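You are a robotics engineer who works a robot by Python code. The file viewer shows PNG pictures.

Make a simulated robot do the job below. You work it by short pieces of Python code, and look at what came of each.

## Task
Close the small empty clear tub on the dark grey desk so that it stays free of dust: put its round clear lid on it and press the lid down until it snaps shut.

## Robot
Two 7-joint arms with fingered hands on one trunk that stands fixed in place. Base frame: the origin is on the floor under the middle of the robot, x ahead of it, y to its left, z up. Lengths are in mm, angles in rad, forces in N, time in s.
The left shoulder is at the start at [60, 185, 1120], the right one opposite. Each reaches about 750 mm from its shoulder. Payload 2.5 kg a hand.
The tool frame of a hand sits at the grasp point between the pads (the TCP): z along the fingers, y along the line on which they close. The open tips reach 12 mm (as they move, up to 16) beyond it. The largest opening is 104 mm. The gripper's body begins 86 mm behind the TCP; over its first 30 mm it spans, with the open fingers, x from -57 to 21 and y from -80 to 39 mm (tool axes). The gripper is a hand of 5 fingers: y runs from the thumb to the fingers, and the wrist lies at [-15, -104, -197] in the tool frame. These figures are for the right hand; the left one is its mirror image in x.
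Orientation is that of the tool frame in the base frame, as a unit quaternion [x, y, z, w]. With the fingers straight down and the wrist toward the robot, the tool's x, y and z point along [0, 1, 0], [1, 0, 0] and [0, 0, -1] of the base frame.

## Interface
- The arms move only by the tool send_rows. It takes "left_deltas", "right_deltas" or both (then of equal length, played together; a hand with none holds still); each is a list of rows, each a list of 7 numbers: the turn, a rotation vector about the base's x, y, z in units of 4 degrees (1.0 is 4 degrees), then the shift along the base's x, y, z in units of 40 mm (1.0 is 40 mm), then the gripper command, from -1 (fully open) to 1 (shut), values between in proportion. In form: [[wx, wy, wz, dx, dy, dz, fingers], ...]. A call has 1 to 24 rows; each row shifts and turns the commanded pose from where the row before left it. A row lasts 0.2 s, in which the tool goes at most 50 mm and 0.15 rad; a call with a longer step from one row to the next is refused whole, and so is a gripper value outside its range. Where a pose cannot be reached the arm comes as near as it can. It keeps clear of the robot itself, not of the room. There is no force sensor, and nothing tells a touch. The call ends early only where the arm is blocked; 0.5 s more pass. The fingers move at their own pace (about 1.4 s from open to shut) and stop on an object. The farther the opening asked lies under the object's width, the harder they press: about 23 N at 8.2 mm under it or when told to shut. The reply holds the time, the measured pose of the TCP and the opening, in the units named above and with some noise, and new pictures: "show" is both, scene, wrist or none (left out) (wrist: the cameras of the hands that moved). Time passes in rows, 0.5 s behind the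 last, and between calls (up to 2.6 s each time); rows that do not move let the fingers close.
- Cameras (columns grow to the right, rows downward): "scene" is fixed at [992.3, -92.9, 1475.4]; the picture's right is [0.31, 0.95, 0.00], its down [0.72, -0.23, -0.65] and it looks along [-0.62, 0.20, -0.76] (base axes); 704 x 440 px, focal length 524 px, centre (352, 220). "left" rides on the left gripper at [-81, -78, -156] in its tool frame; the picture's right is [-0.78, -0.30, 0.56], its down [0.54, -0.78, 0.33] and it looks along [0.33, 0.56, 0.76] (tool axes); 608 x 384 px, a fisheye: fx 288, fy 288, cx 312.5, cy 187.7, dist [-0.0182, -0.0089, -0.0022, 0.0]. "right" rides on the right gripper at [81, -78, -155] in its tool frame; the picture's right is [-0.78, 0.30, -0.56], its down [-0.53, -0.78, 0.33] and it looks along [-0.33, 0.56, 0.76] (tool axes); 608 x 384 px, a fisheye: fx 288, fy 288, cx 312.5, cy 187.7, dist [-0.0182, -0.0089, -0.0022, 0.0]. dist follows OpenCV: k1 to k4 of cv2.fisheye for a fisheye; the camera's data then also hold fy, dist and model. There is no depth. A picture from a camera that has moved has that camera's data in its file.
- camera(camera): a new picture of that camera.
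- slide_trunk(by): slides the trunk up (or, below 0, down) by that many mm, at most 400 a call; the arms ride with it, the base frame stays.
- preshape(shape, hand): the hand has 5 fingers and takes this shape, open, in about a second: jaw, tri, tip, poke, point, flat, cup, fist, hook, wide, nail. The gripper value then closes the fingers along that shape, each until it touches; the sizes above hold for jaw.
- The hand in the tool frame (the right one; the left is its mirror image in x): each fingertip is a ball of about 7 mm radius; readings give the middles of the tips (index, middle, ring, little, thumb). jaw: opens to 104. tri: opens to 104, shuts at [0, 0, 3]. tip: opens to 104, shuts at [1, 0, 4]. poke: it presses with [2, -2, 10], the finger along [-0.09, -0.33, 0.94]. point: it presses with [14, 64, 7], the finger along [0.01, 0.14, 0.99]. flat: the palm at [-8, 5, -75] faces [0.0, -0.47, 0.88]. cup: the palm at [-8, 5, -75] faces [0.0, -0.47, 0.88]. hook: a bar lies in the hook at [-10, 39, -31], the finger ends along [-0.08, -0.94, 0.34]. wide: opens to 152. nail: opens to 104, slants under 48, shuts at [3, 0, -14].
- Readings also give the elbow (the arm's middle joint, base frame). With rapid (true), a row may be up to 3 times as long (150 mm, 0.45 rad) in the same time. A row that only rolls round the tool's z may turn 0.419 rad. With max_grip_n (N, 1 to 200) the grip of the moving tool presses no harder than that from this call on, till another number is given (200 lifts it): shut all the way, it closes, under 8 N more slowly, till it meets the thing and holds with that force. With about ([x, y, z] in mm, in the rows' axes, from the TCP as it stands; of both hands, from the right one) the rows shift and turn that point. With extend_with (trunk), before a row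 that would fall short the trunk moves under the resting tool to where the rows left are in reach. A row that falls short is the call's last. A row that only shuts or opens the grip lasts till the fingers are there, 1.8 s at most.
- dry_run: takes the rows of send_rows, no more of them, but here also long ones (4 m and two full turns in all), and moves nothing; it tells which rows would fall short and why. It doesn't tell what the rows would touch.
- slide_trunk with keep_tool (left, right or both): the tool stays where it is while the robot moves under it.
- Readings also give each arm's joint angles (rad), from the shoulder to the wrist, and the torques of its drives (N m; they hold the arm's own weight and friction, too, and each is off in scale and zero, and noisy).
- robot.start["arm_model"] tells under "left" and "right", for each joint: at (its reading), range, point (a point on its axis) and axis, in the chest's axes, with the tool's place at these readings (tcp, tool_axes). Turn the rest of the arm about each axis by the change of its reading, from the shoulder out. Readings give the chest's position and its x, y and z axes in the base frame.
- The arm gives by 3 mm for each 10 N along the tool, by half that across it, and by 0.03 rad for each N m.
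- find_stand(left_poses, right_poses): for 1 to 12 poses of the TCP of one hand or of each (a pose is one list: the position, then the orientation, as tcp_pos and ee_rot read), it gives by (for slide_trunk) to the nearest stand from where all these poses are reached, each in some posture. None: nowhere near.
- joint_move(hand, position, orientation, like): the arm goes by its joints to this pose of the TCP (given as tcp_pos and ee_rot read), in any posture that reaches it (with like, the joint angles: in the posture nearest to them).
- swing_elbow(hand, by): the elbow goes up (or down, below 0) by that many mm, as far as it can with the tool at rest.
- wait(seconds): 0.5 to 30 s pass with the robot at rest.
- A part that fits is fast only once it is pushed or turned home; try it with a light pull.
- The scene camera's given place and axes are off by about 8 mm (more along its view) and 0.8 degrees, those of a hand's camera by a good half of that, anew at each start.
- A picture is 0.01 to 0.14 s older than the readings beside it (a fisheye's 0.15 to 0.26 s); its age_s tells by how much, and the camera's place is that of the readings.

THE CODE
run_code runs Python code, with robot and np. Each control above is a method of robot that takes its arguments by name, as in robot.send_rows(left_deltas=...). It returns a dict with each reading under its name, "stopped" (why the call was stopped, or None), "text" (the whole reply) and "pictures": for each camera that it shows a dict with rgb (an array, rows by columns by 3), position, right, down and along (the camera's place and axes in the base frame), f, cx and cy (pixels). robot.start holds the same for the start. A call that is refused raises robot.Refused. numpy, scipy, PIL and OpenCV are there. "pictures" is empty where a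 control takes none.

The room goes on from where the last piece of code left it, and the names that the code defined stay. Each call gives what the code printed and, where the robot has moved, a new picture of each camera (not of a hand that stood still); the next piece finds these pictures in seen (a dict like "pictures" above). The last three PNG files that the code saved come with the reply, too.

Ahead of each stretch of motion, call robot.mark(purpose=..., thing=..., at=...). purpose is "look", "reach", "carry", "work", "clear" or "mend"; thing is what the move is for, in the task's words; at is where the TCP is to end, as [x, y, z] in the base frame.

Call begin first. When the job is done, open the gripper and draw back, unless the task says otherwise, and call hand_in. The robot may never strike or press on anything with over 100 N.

Request:
begin()

```text
The code runs in /workdir/runs/start0.
time: 0.0
left_tcp_pos: [485.6, 244.1, 1088.9]
left_ee_rot: [0.706, 0.708, 0.0, -0.001]
left_gripper_width: 103.7
left_shape: jaw
left_fingertips: [[-6.4, 58.3, 2.6], [11.2, 59.1, 3.6], [27.9, 59.6, 0.4], [42.8, 56.6, -19.4], [0.0, -58.8, 1.8]]
left_joint angles: [1.386, 0.834, -0.616, 1.759, 1.082, -1.897, 0.581]
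left_joint torques: [11.97, 1.36, 5.36, 1.0, -0.34, 0.44, 0.02]
left_elbow: [249.0, 376.4, 1103.2]
right_tcp_pos: [502.9, -90.1, 1073.2]
right_ee_rot: [0.707, 0.708, -0.001, -0.001]
right_gripper_width: 103.6
right_shape: jaw
right_fingertips: [[5.7, 58.1, 2.8], [-10.5, 59.1, 4.5], [-28.5, 59.3, -1.2], [-42.7, 55.9, -19.2], [0.2, -58.8, 1.9]]
right_joint angles: [1.682, 0.552, -1.145, 1.707, -2.005, 1.74, -2.124]
right_joint torques: [10.81, -0.15, 5.53, -0.16, -0.74, -0.26, 0.19]
right_elbow: [296.1, -310.8, 1153.4]
trunk travel left (down, up): [-675.0, 175.0]
chest position: [3.8, 0.5, 1120.1]
chest axes: [[1.0, 0.0004, -0.0042], [-0.0004, 1.0, -0.0007], [0.0042, 0.0007, 1.0]]
at 0 s; pictures: scene, right, left
```

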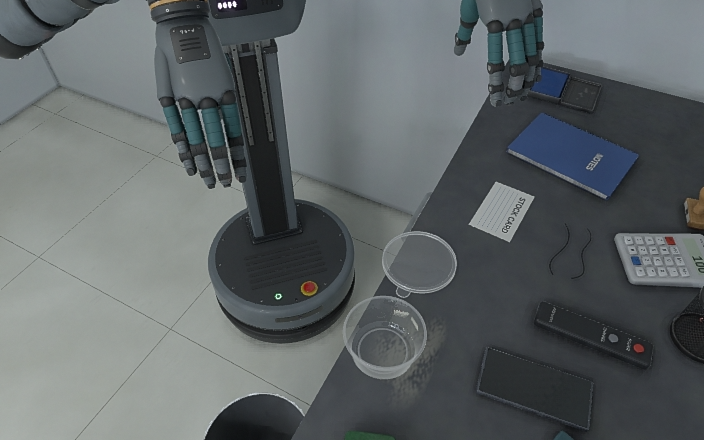

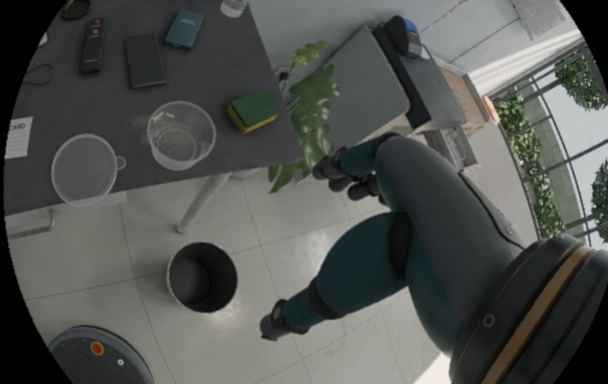

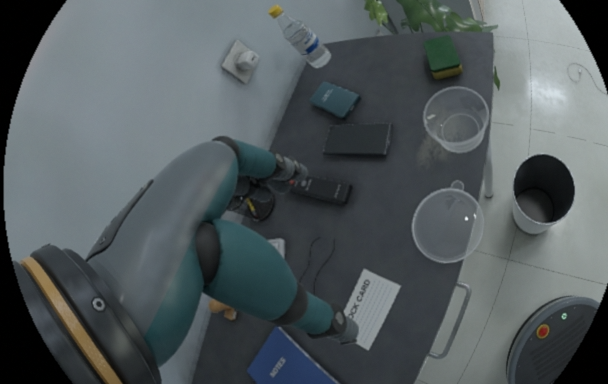

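```python
import numpy as np, cv2
from PIL import Image
S=robot.start
print(S.keys())
for k,p in S['pictures'].items():
    print(k,{a:(b if a!='rgb' else b.shape) for a,b in p.items()})
print(S['arm_model'])
def crop(p,box,s,name):
    im=Image.fromarray(p['rgb'] if isinstance(p,dict) else p).crop(box)
    im=im.resize((im.width*s,im.height*s),Image.BICUBIC); im.save(name)
P=S['pictures']
crop(P['scene'],(320,210,480,400),6,'s.png')
crop(P['right'],(30,80,240,230),5,'r.png')
crop(P['left'],(390,70,520,280),5,'l.png')
```

```text
dict_keys(['stopped', 'text', 'time', 'left_tcp_pos', 'left_ee_rot', 'left_gripper_width', 'left_shape', 'left_fingertips', 'left_joint angles', 'left_joint torques', 'left_elbow', 'right_tcp_pos', 'right_ee_rot', 'right_gripper_width', 'right_shape', 'right_fingertips', 'right_joint angles', 'right_joint torques', 'right_elbow', 'trunk travel left (down, up)', 'chest position', 'chest axes', 'pictures', 'arm_model'])
scene {'position': array([ 992.3,  -92.9, 1475.4]), 'right': array([0.3066, 0.9518, 0.    ]), 'down': array([ 0.7202, -0.232 , -0.6539]), 'along': array([-0.6224,  0.2005, -0.7566]), 'f': 524.5, 'cx': 352.0, 'cy': 220.0, 'age_s': 0.076, 'rgb': (440, 704, 3)}
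right {'position': array([ 425.9,   -9.4, 1229.7]), 'right': array([ 0.297 , -0.7744,  0.5586]), 'down': array([-0.775 , -0.5373, -0.3328]), 'along': array([ 0.5579, -0.334 , -0.7597]), 'f': 288.0, 'cx': 312.5, 'cy': 187.7, 'fy': 288.0, 'dist': array([-0.0182, -0.0089, -0.0022,  0.    ]), 'model': 'fisheye', 'age_s': 0.174, 'rgb': (384, 608, 3)}
left {'position': array([ 409.1,  162.1, 1243.6]), 'right': array([-0.2957, -0.7775, -0.5551]), 'down': array([-0.7778,  0.5332, -0.3327]), 'along': array([ 0.5546,  0.3334, -0.7623]), 'f': 288.0, 'cx': 312.5, 'cy': 187.7, 'fy': 288.0, 'dist': array([-0.0182, -0.0089, -0.0022,  0.    ]), 'model': 'fisheye', 'age_s': 0.24, 'rgb': (384, 608, 3)}
{'left': {'at': [1.38649, 0.83479, -0.61575, 1.75842, 1.08158, -1.8977, 0.58032], 'range': [[-1.15192, 2.96706], [-0.40143, 2.56563], [-2.56563, 2.56563], [0.03491, 2.51327], [-2.86234, 2.86234], [-2.00713, 2.00713], [-3.00197, 3.00197]], 'point': [[55.3, 124.0, 0.3], [55.3, 184.2, 0.3], [108.8, 244.3, -9.4], [245.0, 376.6, -17.5], [295.5, 347.3, 42.9], [370.8, 257.2, 170.5], [404.2, 257.2, 126.8]], 'axis': [[0.0, -1.0, -0.0007], [0.179, -0.0007, 0.9838], [-0.6605, -0.7413, 0.1197], [0.4918, -0.5475, -0.677], [-0.4342, 0.5197, -0.7358], [-0.4351, -0.8362, -0.3339], [-0.6076, -0.001, 0.7942]], 'slides': [False, False, False, False, False, False, False], 'tcp': [476.7, 242.4, -26.0], 'tool_axes': [[-0.0005, 1.0, 0.0009], [1.0, 0.0005, 0.0073], [0.0073, 0.0009, -1.0]]}, 'right': {'at': [1.68337, 0.55222, -1.14424, 1.70606, -2.00608, 1.74044, -2.12424], 'range': [[-1.15192, 2.96706], [-0.40143, 2.56563], [-2.56563, 2.56563], [0.03491, 2.51327], [-2.86234, 2.86234], [-2.00713, 2.00713], [-3.00197, 3.00197]], 'point': [[55.3, -125.6, 0.1], [55.3, -185.8, 0.1], [123.8, -228.3, 8.1], [292.1, -311.9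, 36.1], [335.2, -251.8, 76.0], [388.6, -106.4, 153.9], [422.0, -106.4, 110.2]], 'axis': [[0.0, -1.0, -0.0007], [0.1164, 0.0007, -0.9932], [0.8456, -0.5246, 0.0988], [-0.3216, -0.3529, 0.8786], [0.3081, 0.8384, 0.4495], [-0.6762, 0.5254, -0.5164], [0.6075, 0.0012, -0.7943]], 'slides': [False, False, False, False, False, False, False], 'tcp': [494.4, -91.2, -42.5], 'tool_axes': [[-0.001, 1.0, 0.0007], [1.0, 0.001, 0.0072], [0.0072, 0.0007, -1.0]]}}
at 0 s; pictures: s.png, r.png, l.png
```

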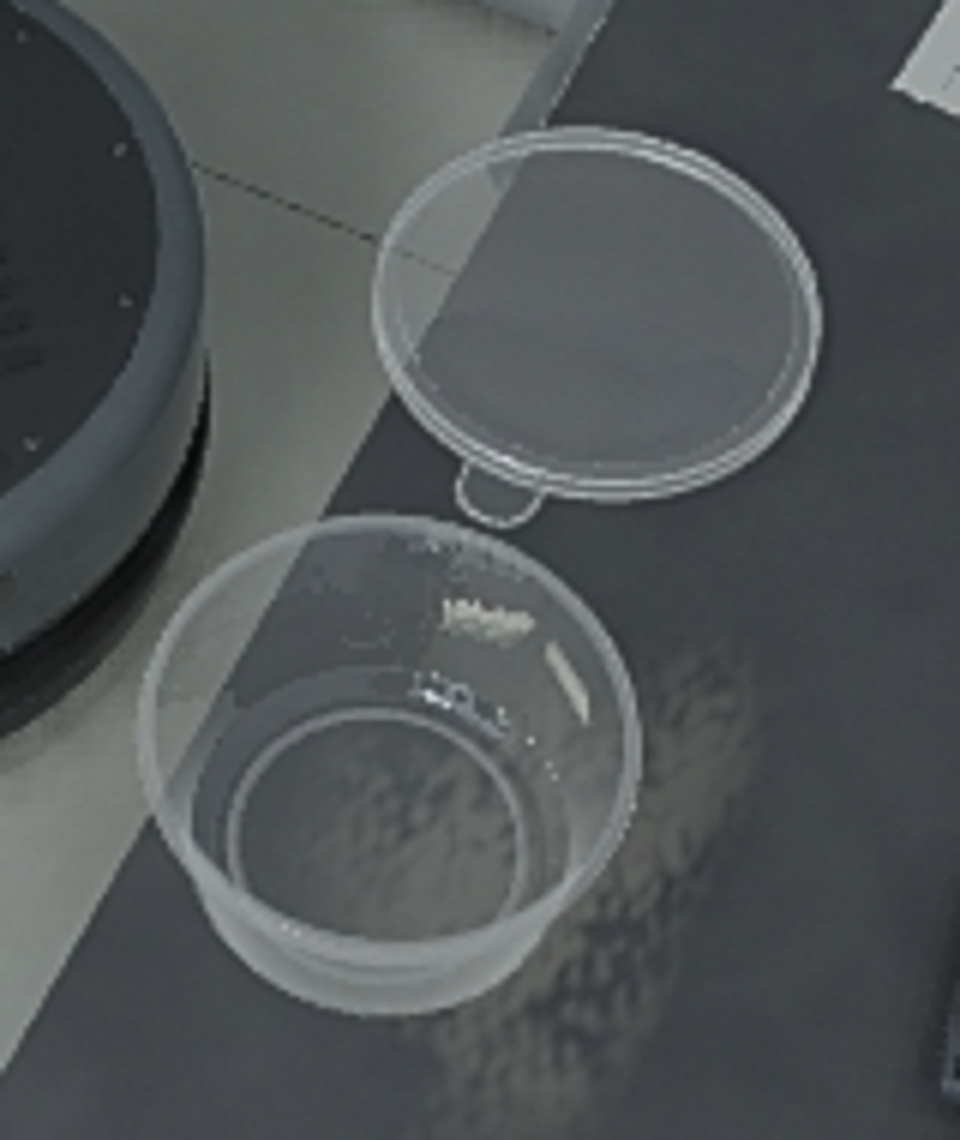

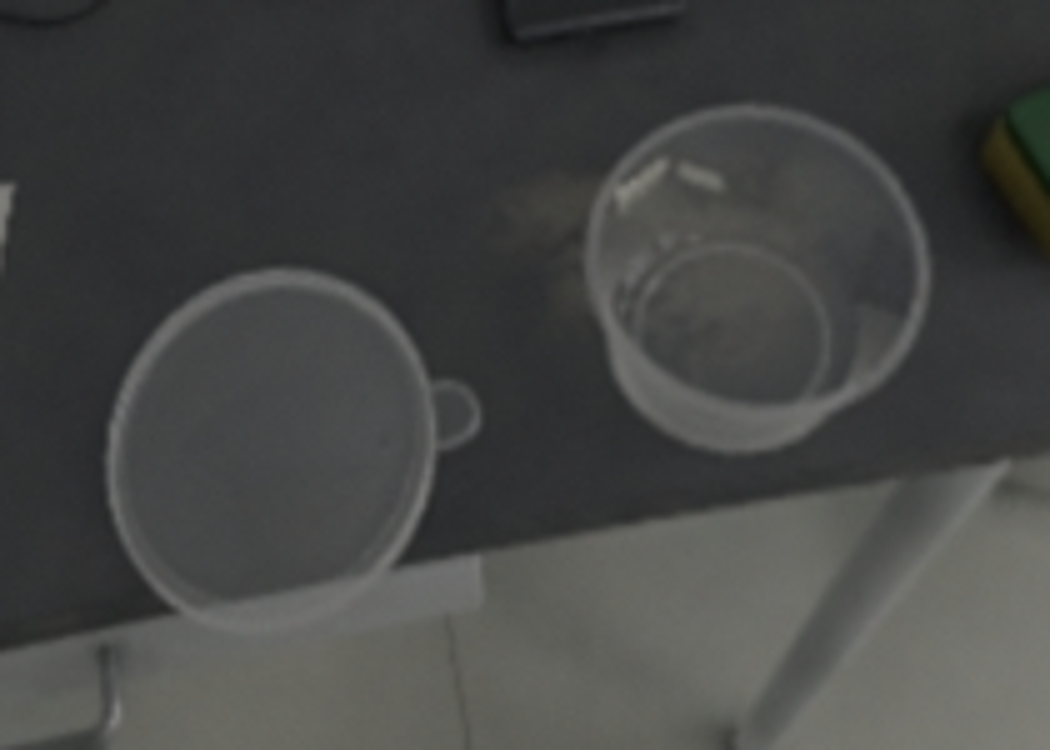

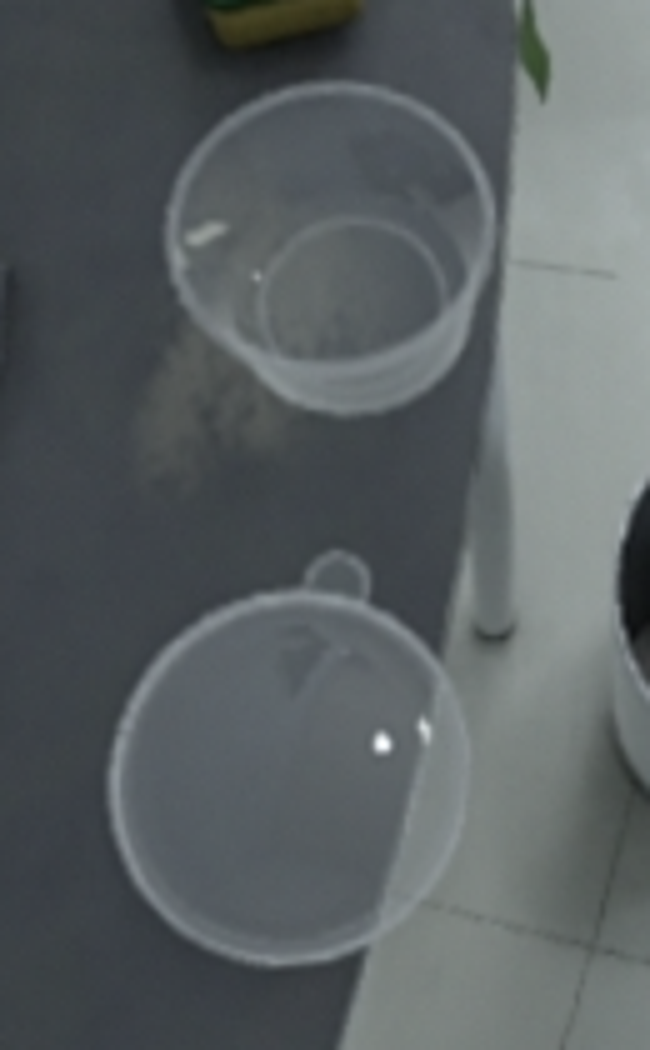

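```python
from scipy.optimize import least_squares
from scipy.spatial.transform import Rotation as Rot
from scipy.ndimage import map_coordinates, gaussian_filter
def axes(p):
    M=np.array([p['right'],p['down'],p['along']],float)
    u,_,vt=np.linalg.svd(M); return u@vt
def proj(p,X):
    X=np.atleast_2d(X); c=(X-p['position'])@axes(p).T
    if p.get('model')=='fisheye':
        r=np.hypot(c[:,0],c[:,1]); th=np.arctan2(r,c[:,2]); k=p['dist']
        td=th*(1+k[0]*th**2+k[1]*th**4+k[2]*th**6+k[3]*th**8)
        s=td/np.maximum(r,1e-9)
        return np.c_[p['cx']+p['f']*s*c[:,0],p['cy']+p['fy']*s*c[:,1]]
    return np.c_[p['cx']+p['f']*c[:,0]/c[:,2],p['cy']+p['f']*c[:,1]/c[:,2]]
def ray(p,uv):
    uv=np.atleast_2d(np.array(uv,float)); x=(uv[:,0]-p['cx'])/p['f']; y=(uv[:,1]-p['cy'])/p.get('fy',p['f'])
    if p.get('model')=='fisheye':
        td=np.hypot(x,y); th=td.copy(); k=p['dist']
        for _ in range(20): th=td/(1+k[0]*th**2+k[1]*th**4+k[2]*th**6+k[3]*th**8)
        s=np.sin(th)/np.maximum(td,1e-9); d=np.c_[x*s,y*s,np.cos(th)]
    else:
        d=np.c_[x,y,np.ones_like(x)]; d/=np.linalg.norm(d,axis=1)[:,None]
    return d@axes(p)
def onz(p,uv,z):
    d=ray(p,uv); t=(z-p['position'][2])/d[:,2]; return p['position']+d*t[:,None]
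def tri(obs):
    A=np.zeros((3,3));b=np.zeros(3)
    for p,uv in obs:
        d=ray(p,uv)[0]; M=np.eye(3)-np.outer(d,d); A+=M;b+=M@p['position']
    X=np.linalg.solve(A,b)
    return X,[ (proj(p,X)[0]-uv).round(1) for p,uv in obs]
def uvs(pts,box,s): return (np.array(pts,float)+0.5)/s+np.array(box[:2])-0.5
bs,br,bl=(320,210),(30,80),(390,70)
tub={'scene':uvs([(145,730),(160,650),(220,570),(300,530),(380,520),(480,538),(570,597),(620,670),(635,750),(615,835),(560,905),(480,942),(400,951),(300,932),(210,872),(160,800)],bs,6),
'right':uvs([(591,260),(610,185),(670,128),(750,108),(830,130),(895,190),(925,265),(905,345),(850,397),(780,411),(700,398),(625,345)],br,5),
'left':uvs([(171,235),(190,165),(250,107),(335,86),(420,110),(475,165),(491,230),(470,295),(410,350),(325,368),(245,350),(190,300)],bl,5)}
lid={'scene':uvs([(374,300),(390,230),(450,165),(520,133),(585,127),(680,147),(760,200),(808,270),(822,330),(800,405),(740,465),(680,492),(610,502),(450,455),(395,385)],bs,6),
'right':uvs([(107,465),(125,380),(185,303),(280,267),(360,290),(420,355),(437,450),(410,535),(350,605),(260,635),(180,612),(125,545)],br,5),
'left':uvs([(109,785),(130,700),(200,622),(295,590),(390,613),(450,680),(471,760),(450,855),(375,940),(280,966),(190,940),(130,870)],bl,5)}
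def fitc(pts):
    A=np.c_[2*pts[:,0],2*pts[:,1],np.ones(len(pts))]; s=np.linalg.lstsq(A,(pts[:,:2]**2).sum(1),rcond=None)[0]
    r=np.sqrt(s[2]+s[0]**2+s[1]**2); return s[0],s[1],r,np.std(np.hypot(pts[:,0]-s[0],pts[:,1]-s[1]))
for name,o,zs in (('tub',tub,range(800,921,20)),('lid',lid,range(740,861,20))):
    for z in zs:
        print(name,z,[np.round(fitc(onz(P[k],o[k],z)),1).tolist() for k in o])
print(tri([(P['scene'],uvs([(500,490)],bs,6)[0]),(P['right'],uvs([(448,413)],br,5)[0]),(P['left'],uvs([(338,582)],bl,5)[0])]))
```

```text
tub 800 [[651.1, 66.3, 58.4, 0.6], [684.1, 66.1, 60.2, 0.7], [688.9, 45.4, 61.1, 0.5]]
tub 820 [[661.2, 61.6, 56.7, 0.5], [672.1, 62.6, 57.4, 0.6], [676.3, 50.6, 58.3, 0.4]]
tub 840 [[671.3, 56.9, 55.0, 0.5], [660.1, 59.1, 54.6, 0.6], [663.6, 55.9, 55.6, 0.4]]
tub 860 [[681.4, 52.2, 53.2, 0.5], [648.0, 55.6, 51.8, 0.6], [651.0, 61.1, 52.8, 0.4]]
tub 880 [[691.5, 47.5, 51.5, 0.5], [636.0, 52.1, 49.0, 0.5], [638.4, 66.4, 50.1, 0.4]]
tub 900 [[701.6, 42.7, 49.8, 0.5], [624.0, 48.6, 46.2, 0.5], [625.8, 71.7, 47.3, 0.4]]
tub 920 [[711.7, 38.0, 48.0, 0.5], [612.0, 45.0, 43.4, 0.5], [613.2, 76.9, 44.6, 0.3]]
lid 740 [[511.5, 183.7, 65.8, 1.2], [543.0, 187.8, 67.6, 0.6], [545.5, 166.5, 67.6, 0.4]]
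lid 760 [[524.6, 176.1, 64.1, 1.1], [538.2, 179.7, 64.8, 0.6], [540.1, 166.3, 64.9, 0.4]]
lid 780 [[537.7, 168.6, 62.3, 1.1], [533.4, 171.6, 62.1, 0.6], [534.7, 166.1, 62.3, 0.4]]
lid 800 [[550.8, 161.1, 60.5, 1.1], [528.6, 163.6, 59.3, 0.6], [529.3, 166.0, 59.6, 0.4]]
lid 820 [[563.8, 153.6, 58.7, 1.0], [523.9, 155.5, 56.6, 0.5], [523.8, 165.8, 56.9, 0.4]]
lid 840 [[576.9, 146.1, 56.9, 1.0], [519.1, 147.5, 53.8, 0.5], [518.4, 165.6, 54.2, 0.3]]
lid 860 [[590.0, 138.5, 55.1, 1.0], [514.3, 139.4, 51.0, 0.5], [513.0, 165.4, 51.5, 0.3]]
(array([581.75028784, 122.21359588, 777.31314003]), [array([-0.9, -0.9]), array([1.9, 0.1]), array([-1.7,  1.4])])
at 0 s; pictures: none, as the robot has not moved
```

```python
def avg(cam,n=8):
    ps=[robot.camera(camera=cam)['pictures'][cam] for _ in range(n)]
    p=dict(ps[-1]); p['rgb']=np.mean([q['rgb'].astype(float) for q in ps],0)
    for k in ('position','right','down','along'): p[k]=np.mean([q[k] for q in ps],0)
    return p
A0={k:avg(k,6) for k in ('scene','right','left')}
def crop(p,box,s,name,lo=None,hi=None,draw=None):
    a=(p['rgb'] if isinstance(p,dict) else p).astype(np.float32)[box[1]:box[3],box[0]:box[2]]
    a=cv2.resize(a,None,fx=s,fy=s,interpolation=cv2.INTER_CUBIC)
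    if lo is not None: a=(a-lo)*255/(hi-lo)
    a=np.ascontiguousarray(np.clip(a,0,255).astype(np.uint8))
    for pts,col in (draw or []):
        for u,v in np.atleast_2d(pts):
            cv2.circle(a,(int(round((u-box[0]+.5)*s-.5)),int(round((v-box[1]+.5)*s-.5))),2,col,-1)
    Image.fromarray(a).save(name)
crop(A0['scene'],(370,220,470,310),11,'s.png',40,200)
crop(A0['scene'],(420,90,704,440),3,'s2.png',10,220)
crop(A0['left'],(230,20,520,384),3,'l.png',10,220)
```

```text
at 0 s; pictures: s.png, s2.png, l.png
```

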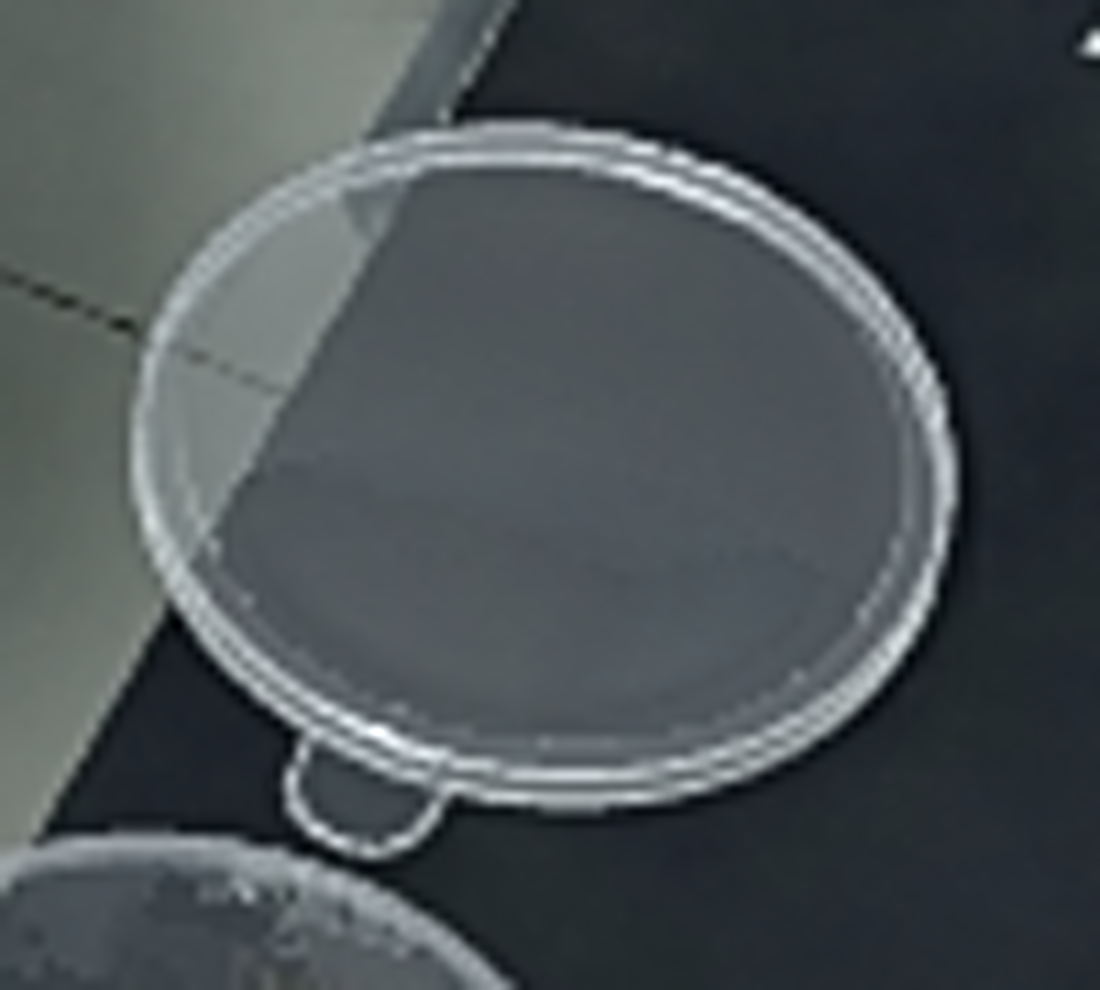

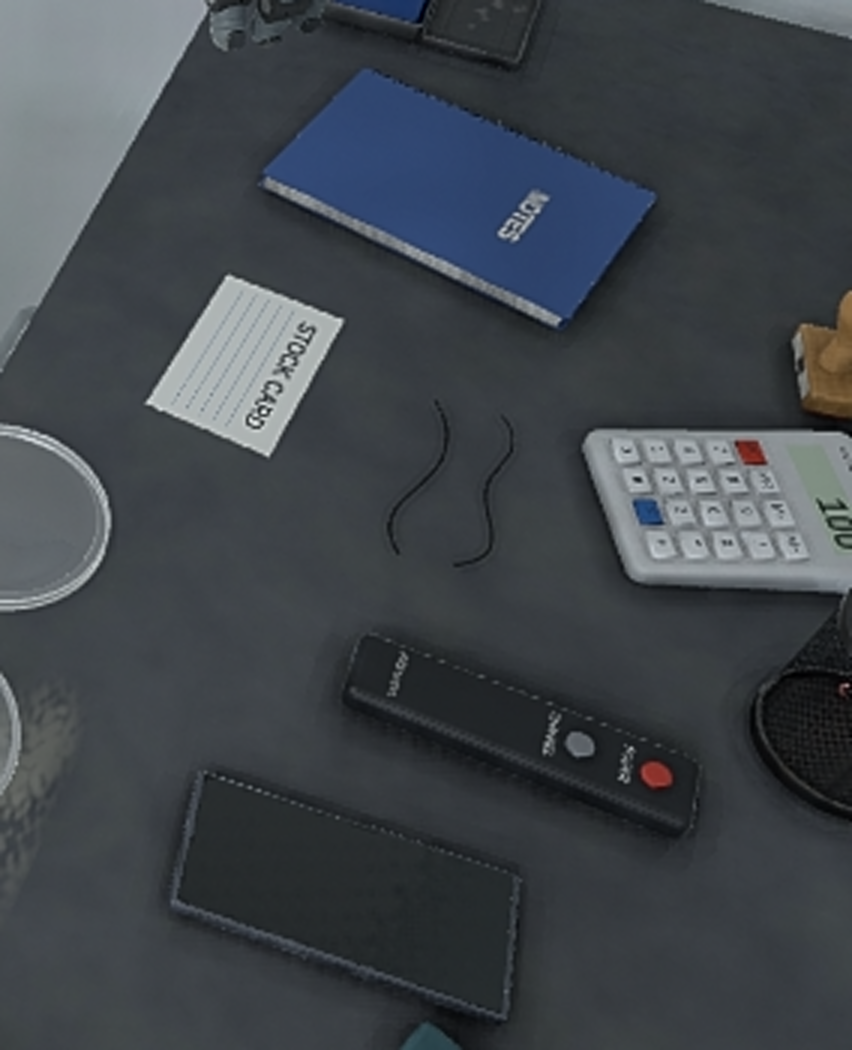

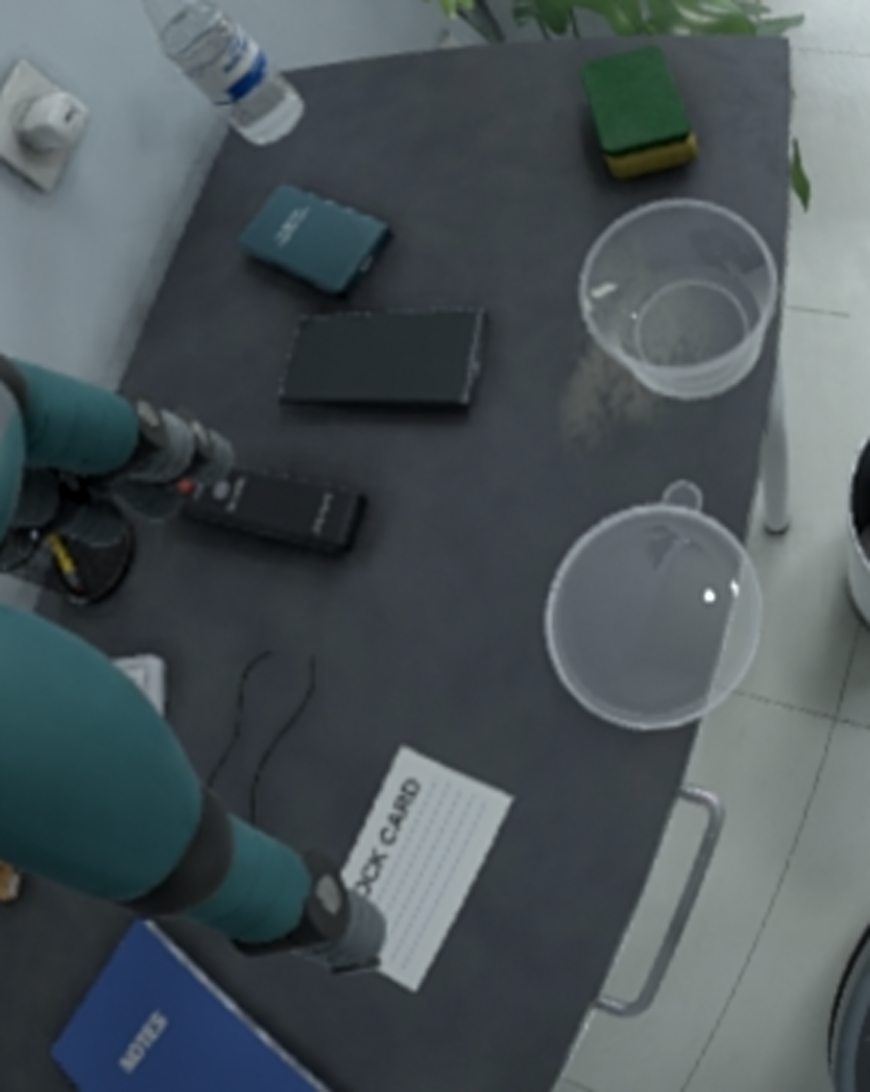

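```python
crop(A0['right'],(0,0,320,240),4,'r.png',10,160)
crop(A0['scene'],(140,60,300,200),7,'s.png',10,200)
crop(A0['scene'],(440,0,570,120),8,'s2.png',10,200)
```

```text
at 0 s; pictures: r.png, s.png, s2.png
```

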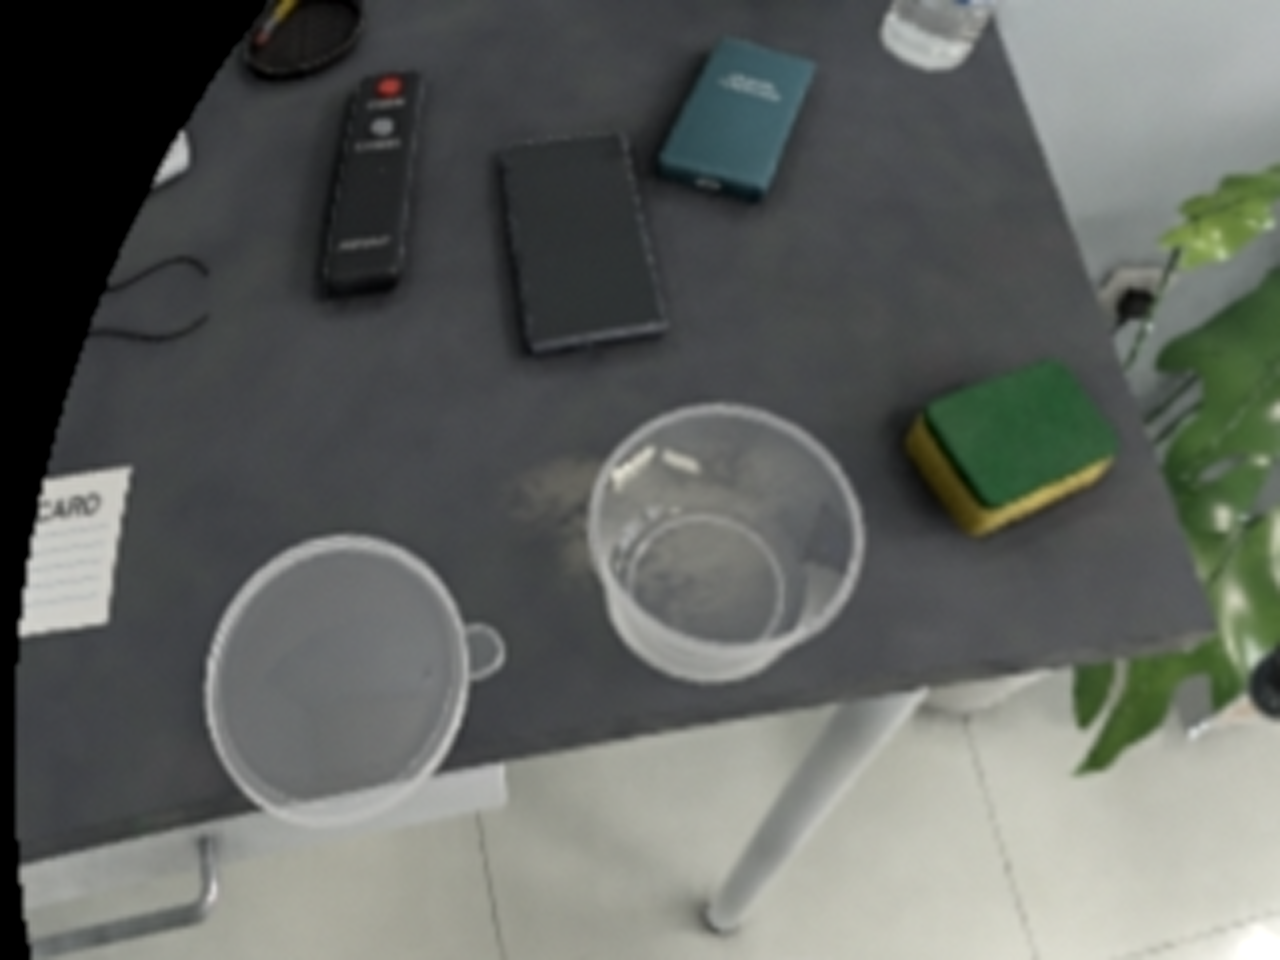

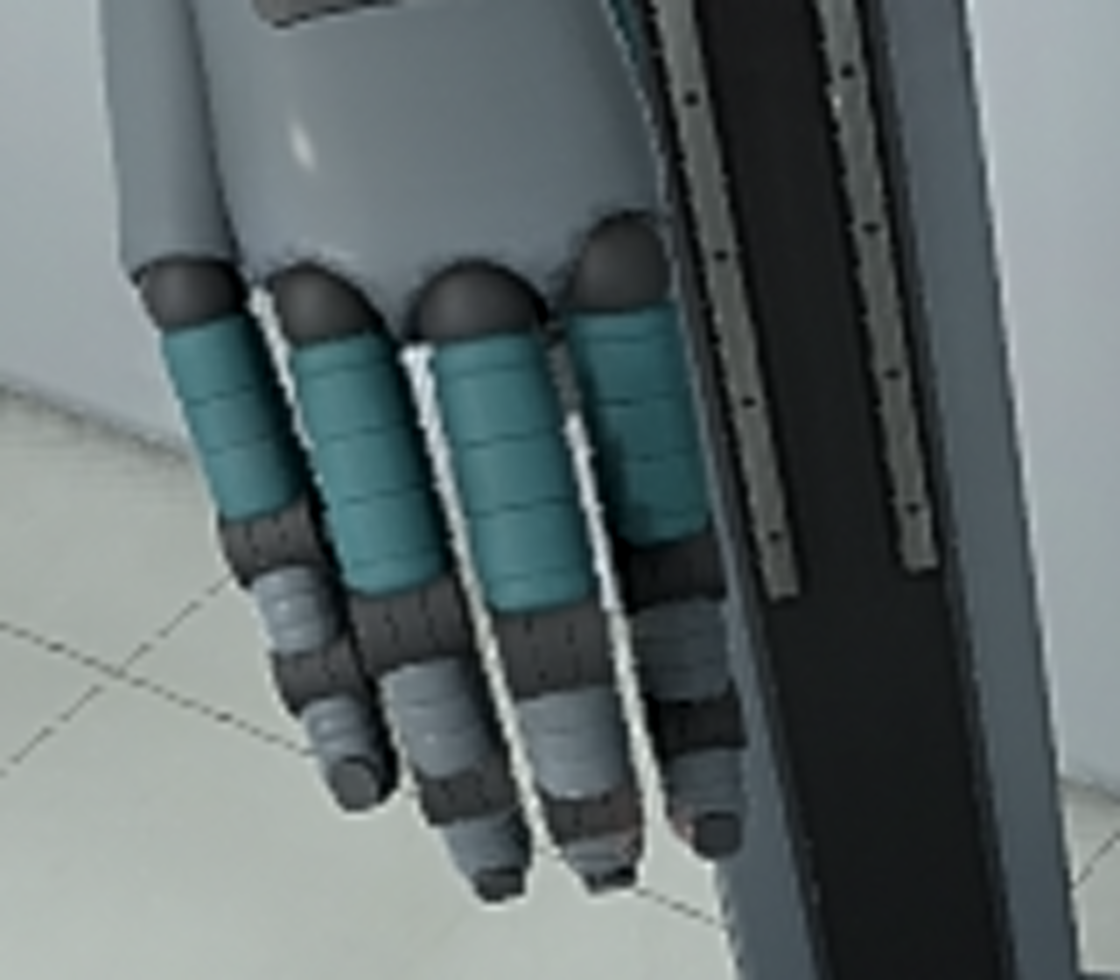

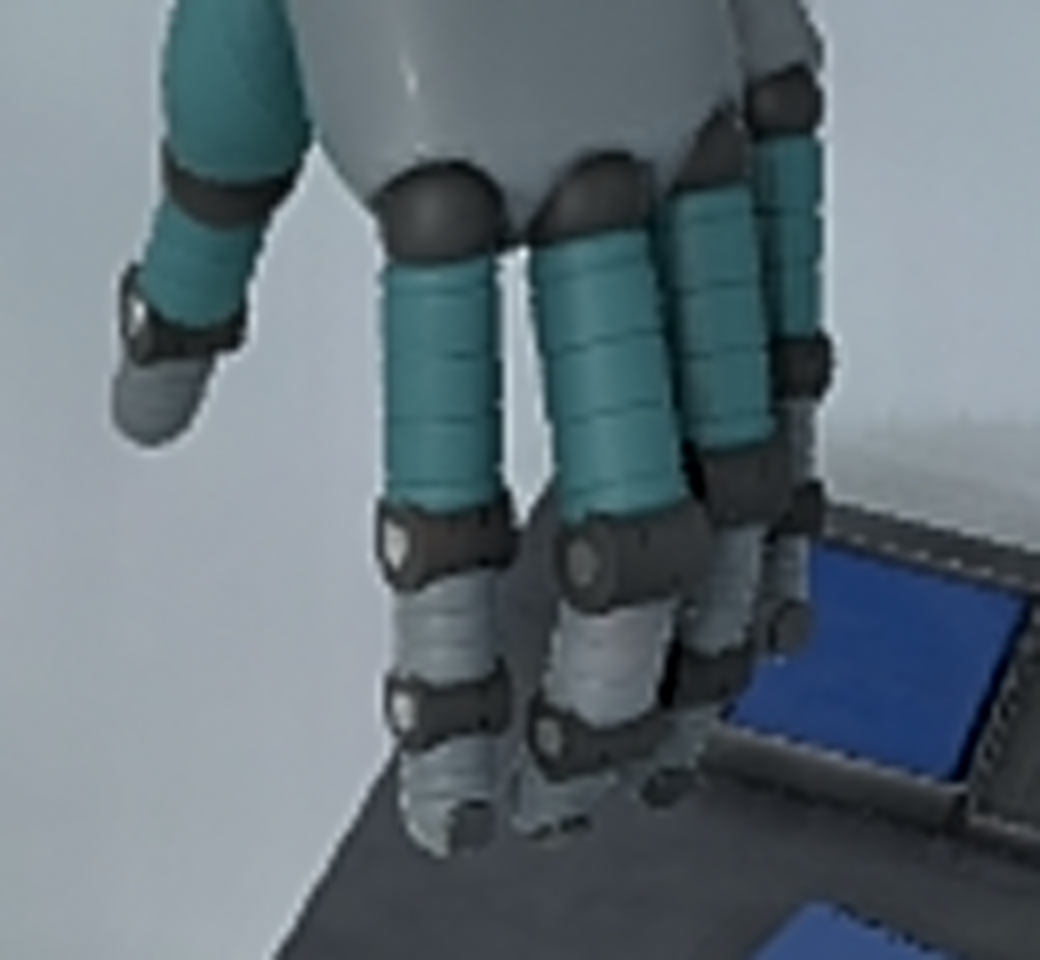

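```python
def toolT(r,h): return np.array(r[h+'_tcp_pos'],float),Rot.from_quat(r[h+'_ee_rot']).as_matrix()
s3=lambda p:uvs([p],(420,90),3)[0]; l3=lambda p:uvs([p],(230,20),3)[0]; r4=lambda p:uvs([p],(0,0),4)[0]
pts={ # name: (obs, on desk)
'cardA':({'scene':s3((146,403)),'left':l3((514,798)),'right':r4((107,624))},0.3),
'cardB':({'scene':s3((269,456)),'left':l3((403,745)),'right':r4((132,466))},0.3),
'cardC':({'scene':s3((228,275)),'left':l3((415,991))},0.3),
'str1':({'scene':s3((398,553)),'left':l3((313,657)),'right':r4((207,317))},1),
'str2':({'scene':s3((455,566)),'left':l3((271,652)),'right':r4((207,272))},1),
'red':({'scene':s3((656,775)),'left':l3((185,487)),'right':r4((390,85))},None),
'grey':({'scene':s3((580,745)),'left':l3((221,489)),'right':r4((383,126))},None),
'nb1':({'scene':s3((566,320)),'left':l3((147,922))},None),
'nb2':({'scene':s3((655,195)),'left':l3((52,1052))},None),
'tab':({'scene':uvs([(500,490)],bs,6)[0],'right':uvs([(448,413)],br,5)[0],'left':uvs([(338,582)],bl,5)[0]},None),
'foot':({'scene':uvs([(378,838)],bs,6)[0],'right':uvs([(733,335)],br,5)[0],'left':uvs([(353,300)],bl,5)[0]},None),
'led':({'scene':np.array([278.3,296.]),'right':np.array([120.3,362.]),'left':np.array([562.,315.])},None),
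}
tl,Rl=toolT(S,'left'); tr,Rr=toolT(S,'right')
known=[('scene',tl+Rl@S['left_fingertips'][4],uvs([(157,405)],(440,0),8)[0]),('scene',tl+Rl@S['left_fingertips'][0],uvs([(440,815)],(440,0),8)[0])]
for i,uv in enumerate([(705,822),(600,850),(490,862),(352,775)]): known.append(('scene',tr+Rr@S['right_fingertips'][i],uvs([uv],(140,60),7)[0]))
for c,X,uv in known: print(proj(A0[c],X)[0].round(1),uv.round(1))
for h,(t,R) in (('left',(tl,Rl)),('right',(tr,Rr))):
    print(h,proj(A0[h],t+np.array(S[h+'_fingertips'])@R.T).round(1).tolist())
def corr(p,d):
    q=dict(p); M=axes(p); q['position']=p['position']+M.T@d[:3]; M2=Rot.from_rotvec(d[3:]).as_matrix().T@M
    q['right'],q['down'],q['along']=M2; return q
cams=['scene','left','right']
sig={'scene':np.r_[4,4,7,[np.radians(.5)]*3],'left':np.r_[2.3,2.3,3.5,[np.radians(.3)]*3]}; sig['right']=sig['left']
names=list(pts)
X0=np.array([tri([(A0[c],uv) for c,uv in pts[n][0].items()])[0] for n in names])
def circ_res(p,uv,c):
    Q=onz(p,uv,c[2]); return (np.hypot(Q[:,0]-c[0],Q[:,1]-c[1])-c[3])
def res(x):
    C={c:corr(A0[c],x[6*i:6*i+6]) for i,c in enumerate(cams)}; zd=x[18]; ct=x[19:23]; X=x[23:].reshape(-1,3); r=[]
    for i,c in enumerate(cams): r+=list(x[6*i:6*i+6]/sig[c]); r+=list(circ_res(C[c],tub[c],ct)/1.0)
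    for n,Xn in zip(names,X):
        for c,uv in pts[n][0].items(): r+=list((proj(C[c],Xn)[0]-uv)/0.5)
        if pts[n][1] is not None: r.append((Xn[2]-zd-pts[n][1])/0.5)
    for c,Xk,uv in known: r+=list((proj(C[c],Xk)[0]-uv)/1.5)
    return np.array(r)
sol=least_squares(res,np.r_[np.zeros(18),772,666,57,832,56,X0.ravel()],x_scale='jac')
x=sol.x; cov=np.linalg.inv(sol.jac.T@sol.jac); sd=np.sqrt(np.diag(cov))
print(sol.cost,len(sol.fun)); print(x[:18].reshape(3,6).round(4)); print('desk',x[18],sd[18],'tub',x[19:23],sd[19:23])
for n,Xn in zip(names,x[23:].reshape(-1,3)): print(n,Xn.round(1))
D={c:x[6*i:6*i+6] for i,c in enumerate(cams)}; C0={c:corr(A0[c],D[c]) for c in cams}; zd=x[18]
for z in (zd,zd+4,zd+8): print(z,[np.round(fitc(onz(C0[k],lid[k],z)),1).tolist() for k in lid])
print(onz(C0['scene'],uvs([(0,1075),(150,820),(330,510),(420,330),(545,125)],bs,6),zd).round(1))
```

```text
[460.3  49.7] [459.2  50.2]
[497.4 101. ] [494.6 101.4]
[239.2 176.6] [240.3 177. ]
[224.8 181.6] [225.3 181. ]
[207.2 181.6] [209.6 182.7]
[189.6 170.2] [189.9 170.3]
left [[297.6, 171.9], [281.2, 184.0], [263.4, 193.3], [233.9, 198.2], [342.7, 325.5]]
right [[324.3, 173.0], [338.8, 184.1], [359.7, 193.5], [386.9, 199.1], [278.1, 324.6]]
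23.410927177394257 141
[[ 6.9380e-01 -1.6549e+00 -5.3218e+00 -3.4000e-03 -6.0000e-04  1.8000e-03]
 [-2.6419e+00  3.2260e-01  4.3650e+00 -5.1000e-03  8.0000e-04  7.9000e-03]
 [ 1.7048e+00  1.7166e+00  1.4841e+00  4.5000e-03  1.0000e-04 -2.5000e-03]]
desk 767.2080065078384 3.160212456247352 tub [667.77805482  59.15060209 828.49626747  56.28092249] [1.564642   1.1884226  2.45001457 0.30777082]
cardA [484.7 288.1 767.5]
cardB [544.  337.1 767.7]
cardC [403.3 386.4 767.4]
str1 [625.  370.9 768.1]
str2 [642.7 396.3 768.3]
red [786.3 406.7 787.3]
grey [762.1 380.  788.9]
nb1 [507.9 559.8 772.1]
nb2 [433.4 680.4 778.6]
tab [582.6 124.2 771.5]
foot [667.8  58.5 772.6]
led [162.6 -46.1 209.6]
767.2080065078384 [[531.8, 173.2, 63.6, 1.1], [536.8, 174.3, 63.8, 0.6], [537.0, 172.0, 63.5, 0.4]]
771.2080065078384 [[534.4, 171.7, 63.3, 1.1], [535.9, 172.7, 63.3, 0.6], [535.9, 172.0, 63.0, 0.4]]
775.2080065078384 [[537.0, 170.2, 62.9, 1.1], [534.9, 171.1, 62.7, 0.6], [534.8, 171.9, 62.5, 0.4]]
[[694.9 -45.1 767.2]
 [643.5   7.8 767.2]
 [572.2  80.3 767.2]
 [524.5 123.8 767.2]
 [466.5 184.7 767.2]]
at 0 s; pictures: none, as the robot has not moved
```

```python
def RR(psi,tau=0,roll=0):
    a,t=np.radians([psi,tau]); y=np.array([np.cos(a)*np.cos(t),np.sin(a)*np.cos(t),np.sin(t)]); z=np.array([np.cos(a)*np.sin(t),np.sin(a)*np.sin(t),-np.cos(t)])
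    return np.c_[np.cross(y,z),y,z]@Rot.from_rotvec([0,np.radians(roll),0]).as_matrix()
def pose(p,R): return list(map(float,p))+list(map(float,Rot.from_matrix(R).as_quat()))
for psi in (-25,-15,-5,5):
  for tau in (0,2.5,5):
    r=robot.find_stand(left_poses=[pose([535,171,772],RR(15,tau)),pose([668,59,865],RR(psi,tau)),pose([668,59,828],RR(psi,tau))])
    print(psi,tau,r['text'])
r=robot.find_stand(right_poses=[pose([668,59,835],RR(22,3))]); print(r['text'])
```

```text
-25 0 by: None
-25 2.5 by: None
-25 5 by: None
-15 0 by: None
-15 2.5 by: None
-15 5 by: None
-5 0 by: None
-5 2.5 by: None
-5 5 by: -100.0
5 0 by: None
5 2.5 by: None
5 5 by: None
by: None
at 0 s; pictures: scene
```

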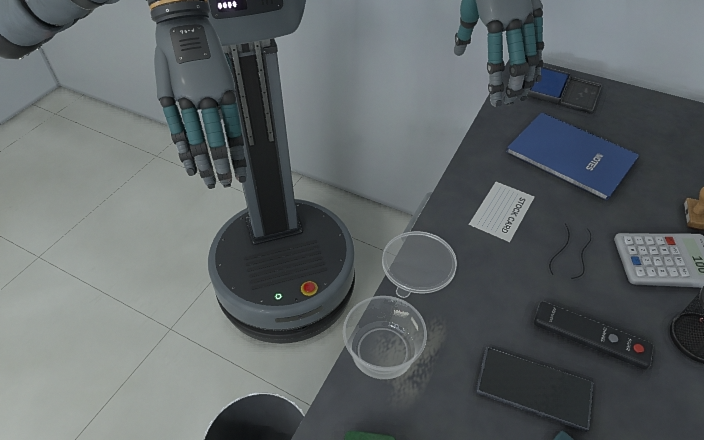

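```python
for tau in (4,6,8,10,14,20):
  out=[]
  for psi in (-30,-20,-12,-5,5,15):
    r=robot.find_stand(left_poses=[pose([668,59,860],RR(psi,tau)),pose([668,59,830],RR(psi,tau))])
    out.append(r['by'])
  print(tau,out)
AM=S['arm_model']
def fk(h,q):
    m=AM[h]; R=np.eye(3); t=np.zeros(3); js=[]
    for p,a,q0,qi in zip(m['point'],m['axis'],m['at'],q):
        p=np.array(p);a=np.array(a)/np.linalg.norm(a); js.append(R@p+t)
        Ri=Rot.from_rotvec(a*(qi-q0)).as_matrix(); t=t+R@(p-Ri@p); R=R@Ri
    return R@np.array(m['tcp'])+t, R@np.array(m['tool_axes']).T, js
for q4 in (0.035,0.2,0.4,0.6,0.8,1.0):
    q=list(AM['left']['at']); q[3]=q4; _,_,js=fk('left',q); print(q4,np.linalg.norm(js[5]-js[1]))
```

```text
4 [None, None, None, None, None, None]
6 [None, None, -100.0, -100.0, -100.0, None]
8 [None, -100.0, -100.0, -100.0, -100.0, -100.0]
10 [-100.0, -100.0, -100.0, -100.0, -100.0, -100.0]
14 [-100.0, -100.0, -100.0, -100.0, -100.0, -100.0]
20 [-100.0, -100.0, -100.0, -100.0, -100.0, -100.0]
0.035 525.6602793298262
0.2 526.412581506841
0.4 522.5289471845925
0.6 513.4287529259634
0.8 499.20316341450183
1.0 479.9947250071449
at 0 s; pictures: scene
```

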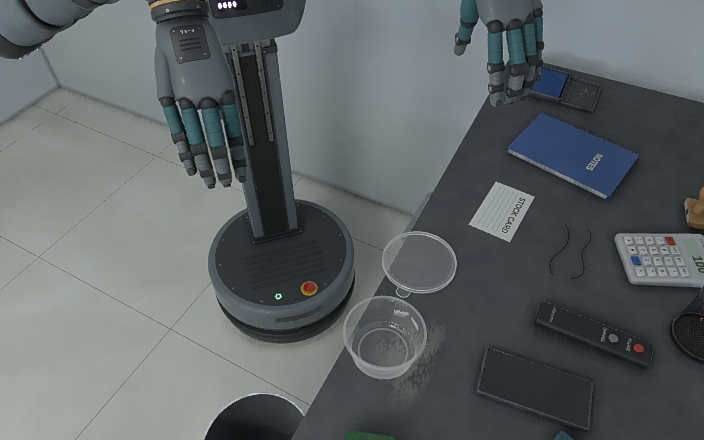

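```python
def rows_between(p0,R0,p1,R1,n,g):
    w=Rot.from_matrix(R1@R0.T).as_rotvec()/n; d=(np.array(p1,float)-p0)/n
    return [[*map(float,np.degrees(w)/4),*map(float,d/40),float(g)] for _ in range(n)]
for psi,tau,roll in ((-5,0,0),(-5,2,0),(-5,3,0),(-5,4,0),(5,3,4),(5,3,-4),(5,4,0),(5,5,0)):
    R1=RR(psi,tau,roll); p1=np.array([668,59,930.])
    w=p1+R1@[15,-104,-197]
    r=robot.dry_run(left_deltas=rows_between(tl,Rl,p1,R1,12,-1))
    print(psi,tau,roll,round(np.linalg.norm(w-[59,185,1120]),1),r['text'][:400])
```

```text
-5 0 0 516.9 every row is in reach
left fingertips at the last pose, as now bent (base frame): [[724.0, 47.0, 929.0], [727.0, 64.0, 928.0], [729.0, 81.0, 932.0], [727.0, 96.0, 951.0], [608.0, 64.0, 930.0]]
-5 2 0 510.1 every row is in reach
left fingertips at the last pose, as now bent (base frame): [[724.0, 47.0, 931.0], [727.0, 64.0, 930.0], [729.0, 81.0, 934.0], [727.0, 96.0, 953.0], [608.0, 64.0, 928.0]]
-5 3 0 506.8 every row is in reach
left fingertips at the last pose, as now bent (base frame): [[724.0, 47.0, 932.0], [727.0, 64.0, 931.0], [729.0, 81.0, 935.0], [726.0, 96.0, 954.0], [608.0, 64.0, 927.0]]
-5 4 0 503.5 every row is in reach
left fingertips at the last pose, as now bent (base frame): [[724.0, 47.0, 933.0], [727.0, 64.0, 932.0], [729.0, 81.0, 936.0], [726.0, 96.0, 955.0], [608.0, 64.0, 926.0]]
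5 3 4 513.1 every row is in reach
left fingertips at the last pose, as now bent (base frame): [[725.0, 57.0, 932.0], [725.0, 75.0, 932.0], [724.0, 91.0, 937.0], [719.0, 104.0, 957.0], [608.0, 54.0, 927.0]]
5 3 -4 504.4 every row is in reach
left fingertips at the last pose, as now bent (base frame): [[725.0, 57.0, 932.0], [725.0, 74.0, 930.0], [724.0, 91.0, 933.0], [719.0, 107.0, 951.0], [608.0, 53.0, 927.0]]
5 4 0 505.4 every row is in reach
left fingertips at the last pose, as now bent (base frame): [[725.0, 57.0, 933.0], [725.0, 74.0, 932.0], [724.0, 91.0, 936.0], [719.0, 106.0, 955.0], [608.0, 53.0, 926.0]]
5 5 0 502.3 every row is in reach
left fingertips at the last pose, as now bent (base frame): [[725.0, 57.0, 934.0], [725.0, 74.0, 933.0], [724.0, 91.0, 937.0], [718.0, 106.0, 956.0], [608.0, 53.0, 925.0]]
at 0 s; pictures: scene
```

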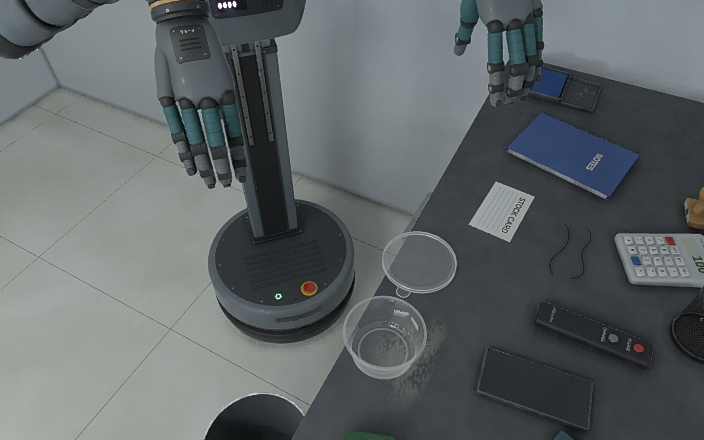

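```python
def show(r,h='left'):
    t,R=toolT(r,h)
    psi=np.degrees(np.arctan2(R[1,1],R[0,1])); tau=np.degrees(np.arcsin(R[2,1])); roll=np.degrees(Rot.from_matrix(RR(psi,tau).T@R).as_rotvec()[1])
    print('t',r['time'],'stopped',r['stopped'],'tcp',t,'psi/tau/roll',np.round([psi,tau,roll],2),'w',r[h+'_gripper_width'])
    print(' tips',r[h+'_fingertips']); print(' tips base',(t+np.array(r[h+'_fingertips'])@R.T).round(1).tolist())
    print(' q',r[h+'_joint angles'],'tq',r[h+'_joint torques'],'chest',r['chest position'])
def ease_rows(p0,R0,p1,R1,n,g0,g1=None):
    g1=g0 if g1 is None else g1
    s=np.linspace(0,1,n+1); s=0.5*s+0.5*(3*s**2-2*s**3); ds=np.diff(s)
    w=np.degrees(Rot.from_matrix(R1@R0.T).as_rotvec())/4; d=(np.array(p1,float)-p0)/40
    return [[*map(float,w*k),*map(float,d*k),float(g0+(g1-g0)*si)] for k,si in zip(ds,s[1:])]
robot.mark(purpose='reach',thing='round clear lid',at=[535,171,771])
r=robot.preshape(shape='wide',hand='left'); show(r)
r=robot.slide_trunk(by=-100); show(r)
t,R=toolT(r,'left')
cmdp,cmdR=np.array([535,171,850.]),RR(15,3,-2)
r=robot.send_rows(left_deltas=ease_rows(t,R,cmdp,cmdR,7,-1,-0.88),show='both'); show(r); r1=r
```

```text
t 0.9 stopped None tcp [ 485.9  244.  1088.8] psi/tau/roll [-0.   -0.08 -0.08] w 150.0
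 tips [[-6.0, 82.0, -13.1], [10.9, 82.4, -11.1], [27.3, 78.7, -12.8], [45.2, 74.6, -35.0], [-0.1, -83.9, -13.5]]
 tips base [[567.9, 238.0, 1101.8], [568.3, 254.9, 1099.8], [564.6, 271.3, 1101.5], [560.5, 289.2, 1123.6], [402.0, 243.9, 1102.4]]
 q [1.388, 0.834, -0.616, 1.756, 1.082, -1.897, 0.579] tq [11.61, 2.07, 5.46, 0.72, -0.35, 0.53, -0.01] chest [3.8, 0.5, 1120.1]
t 2.6 stopped None tcp [486.  243.  990.9] psi/tau/roll [-0.   -0.08 -0.08] w 151.8
 tips [[-6.7, 82.2, -14.9], [10.7, 83.1, -13.1], [28.1, 83.3, -17.2], [45.5, 75.9, -35.5], [0.2, -84.5, -15.5]]
 tips base [[568.2, 236.3, 1005.7], [569.1, 253.7, 1003.9], [569.3, 271.1, 1007.9], [562.0, 288.6, 1026.2], [401.5, 243.2, 1006.5]]
 q [1.382, 0.838, -0.618, 1.761, 1.084, -1.892, 0.583] tq [11.06, 1.78, 5.22, 1.14, -0.39, 0.58, 0.01] chest [3.9, 0.2, 1022.1]
t 5.0 stopped None tcp [533.8 172.4 848.9] psi/tau/roll [14.84  2.89 -1.68] w 143.3
 tips [[-6.2, 78.1, -9.7], [11.2, 78.9, -9.6], [27.5, 79.0, -12.9], [44.9, 73.4, -34.5], [-0.3, -80.4, -11.2]]
 tips base [[610.2, 186.5, 862.7], [606.6, 203.6, 862.1], [602.3, 219.4, 864.9], [591.3, 235.1, 885.7], [455.6, 151.7, 856.0]]
 q [1.131, 0.682, -0.899, 1.815, 0.667, -1.67, 1.049] tq [13.31, 2.15, 6.8, 1.46, -0.53, 0.28, -0.04] chest [4.3, -0.1, 1020.9]
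at 5 s; pictures: scene, right, left
```

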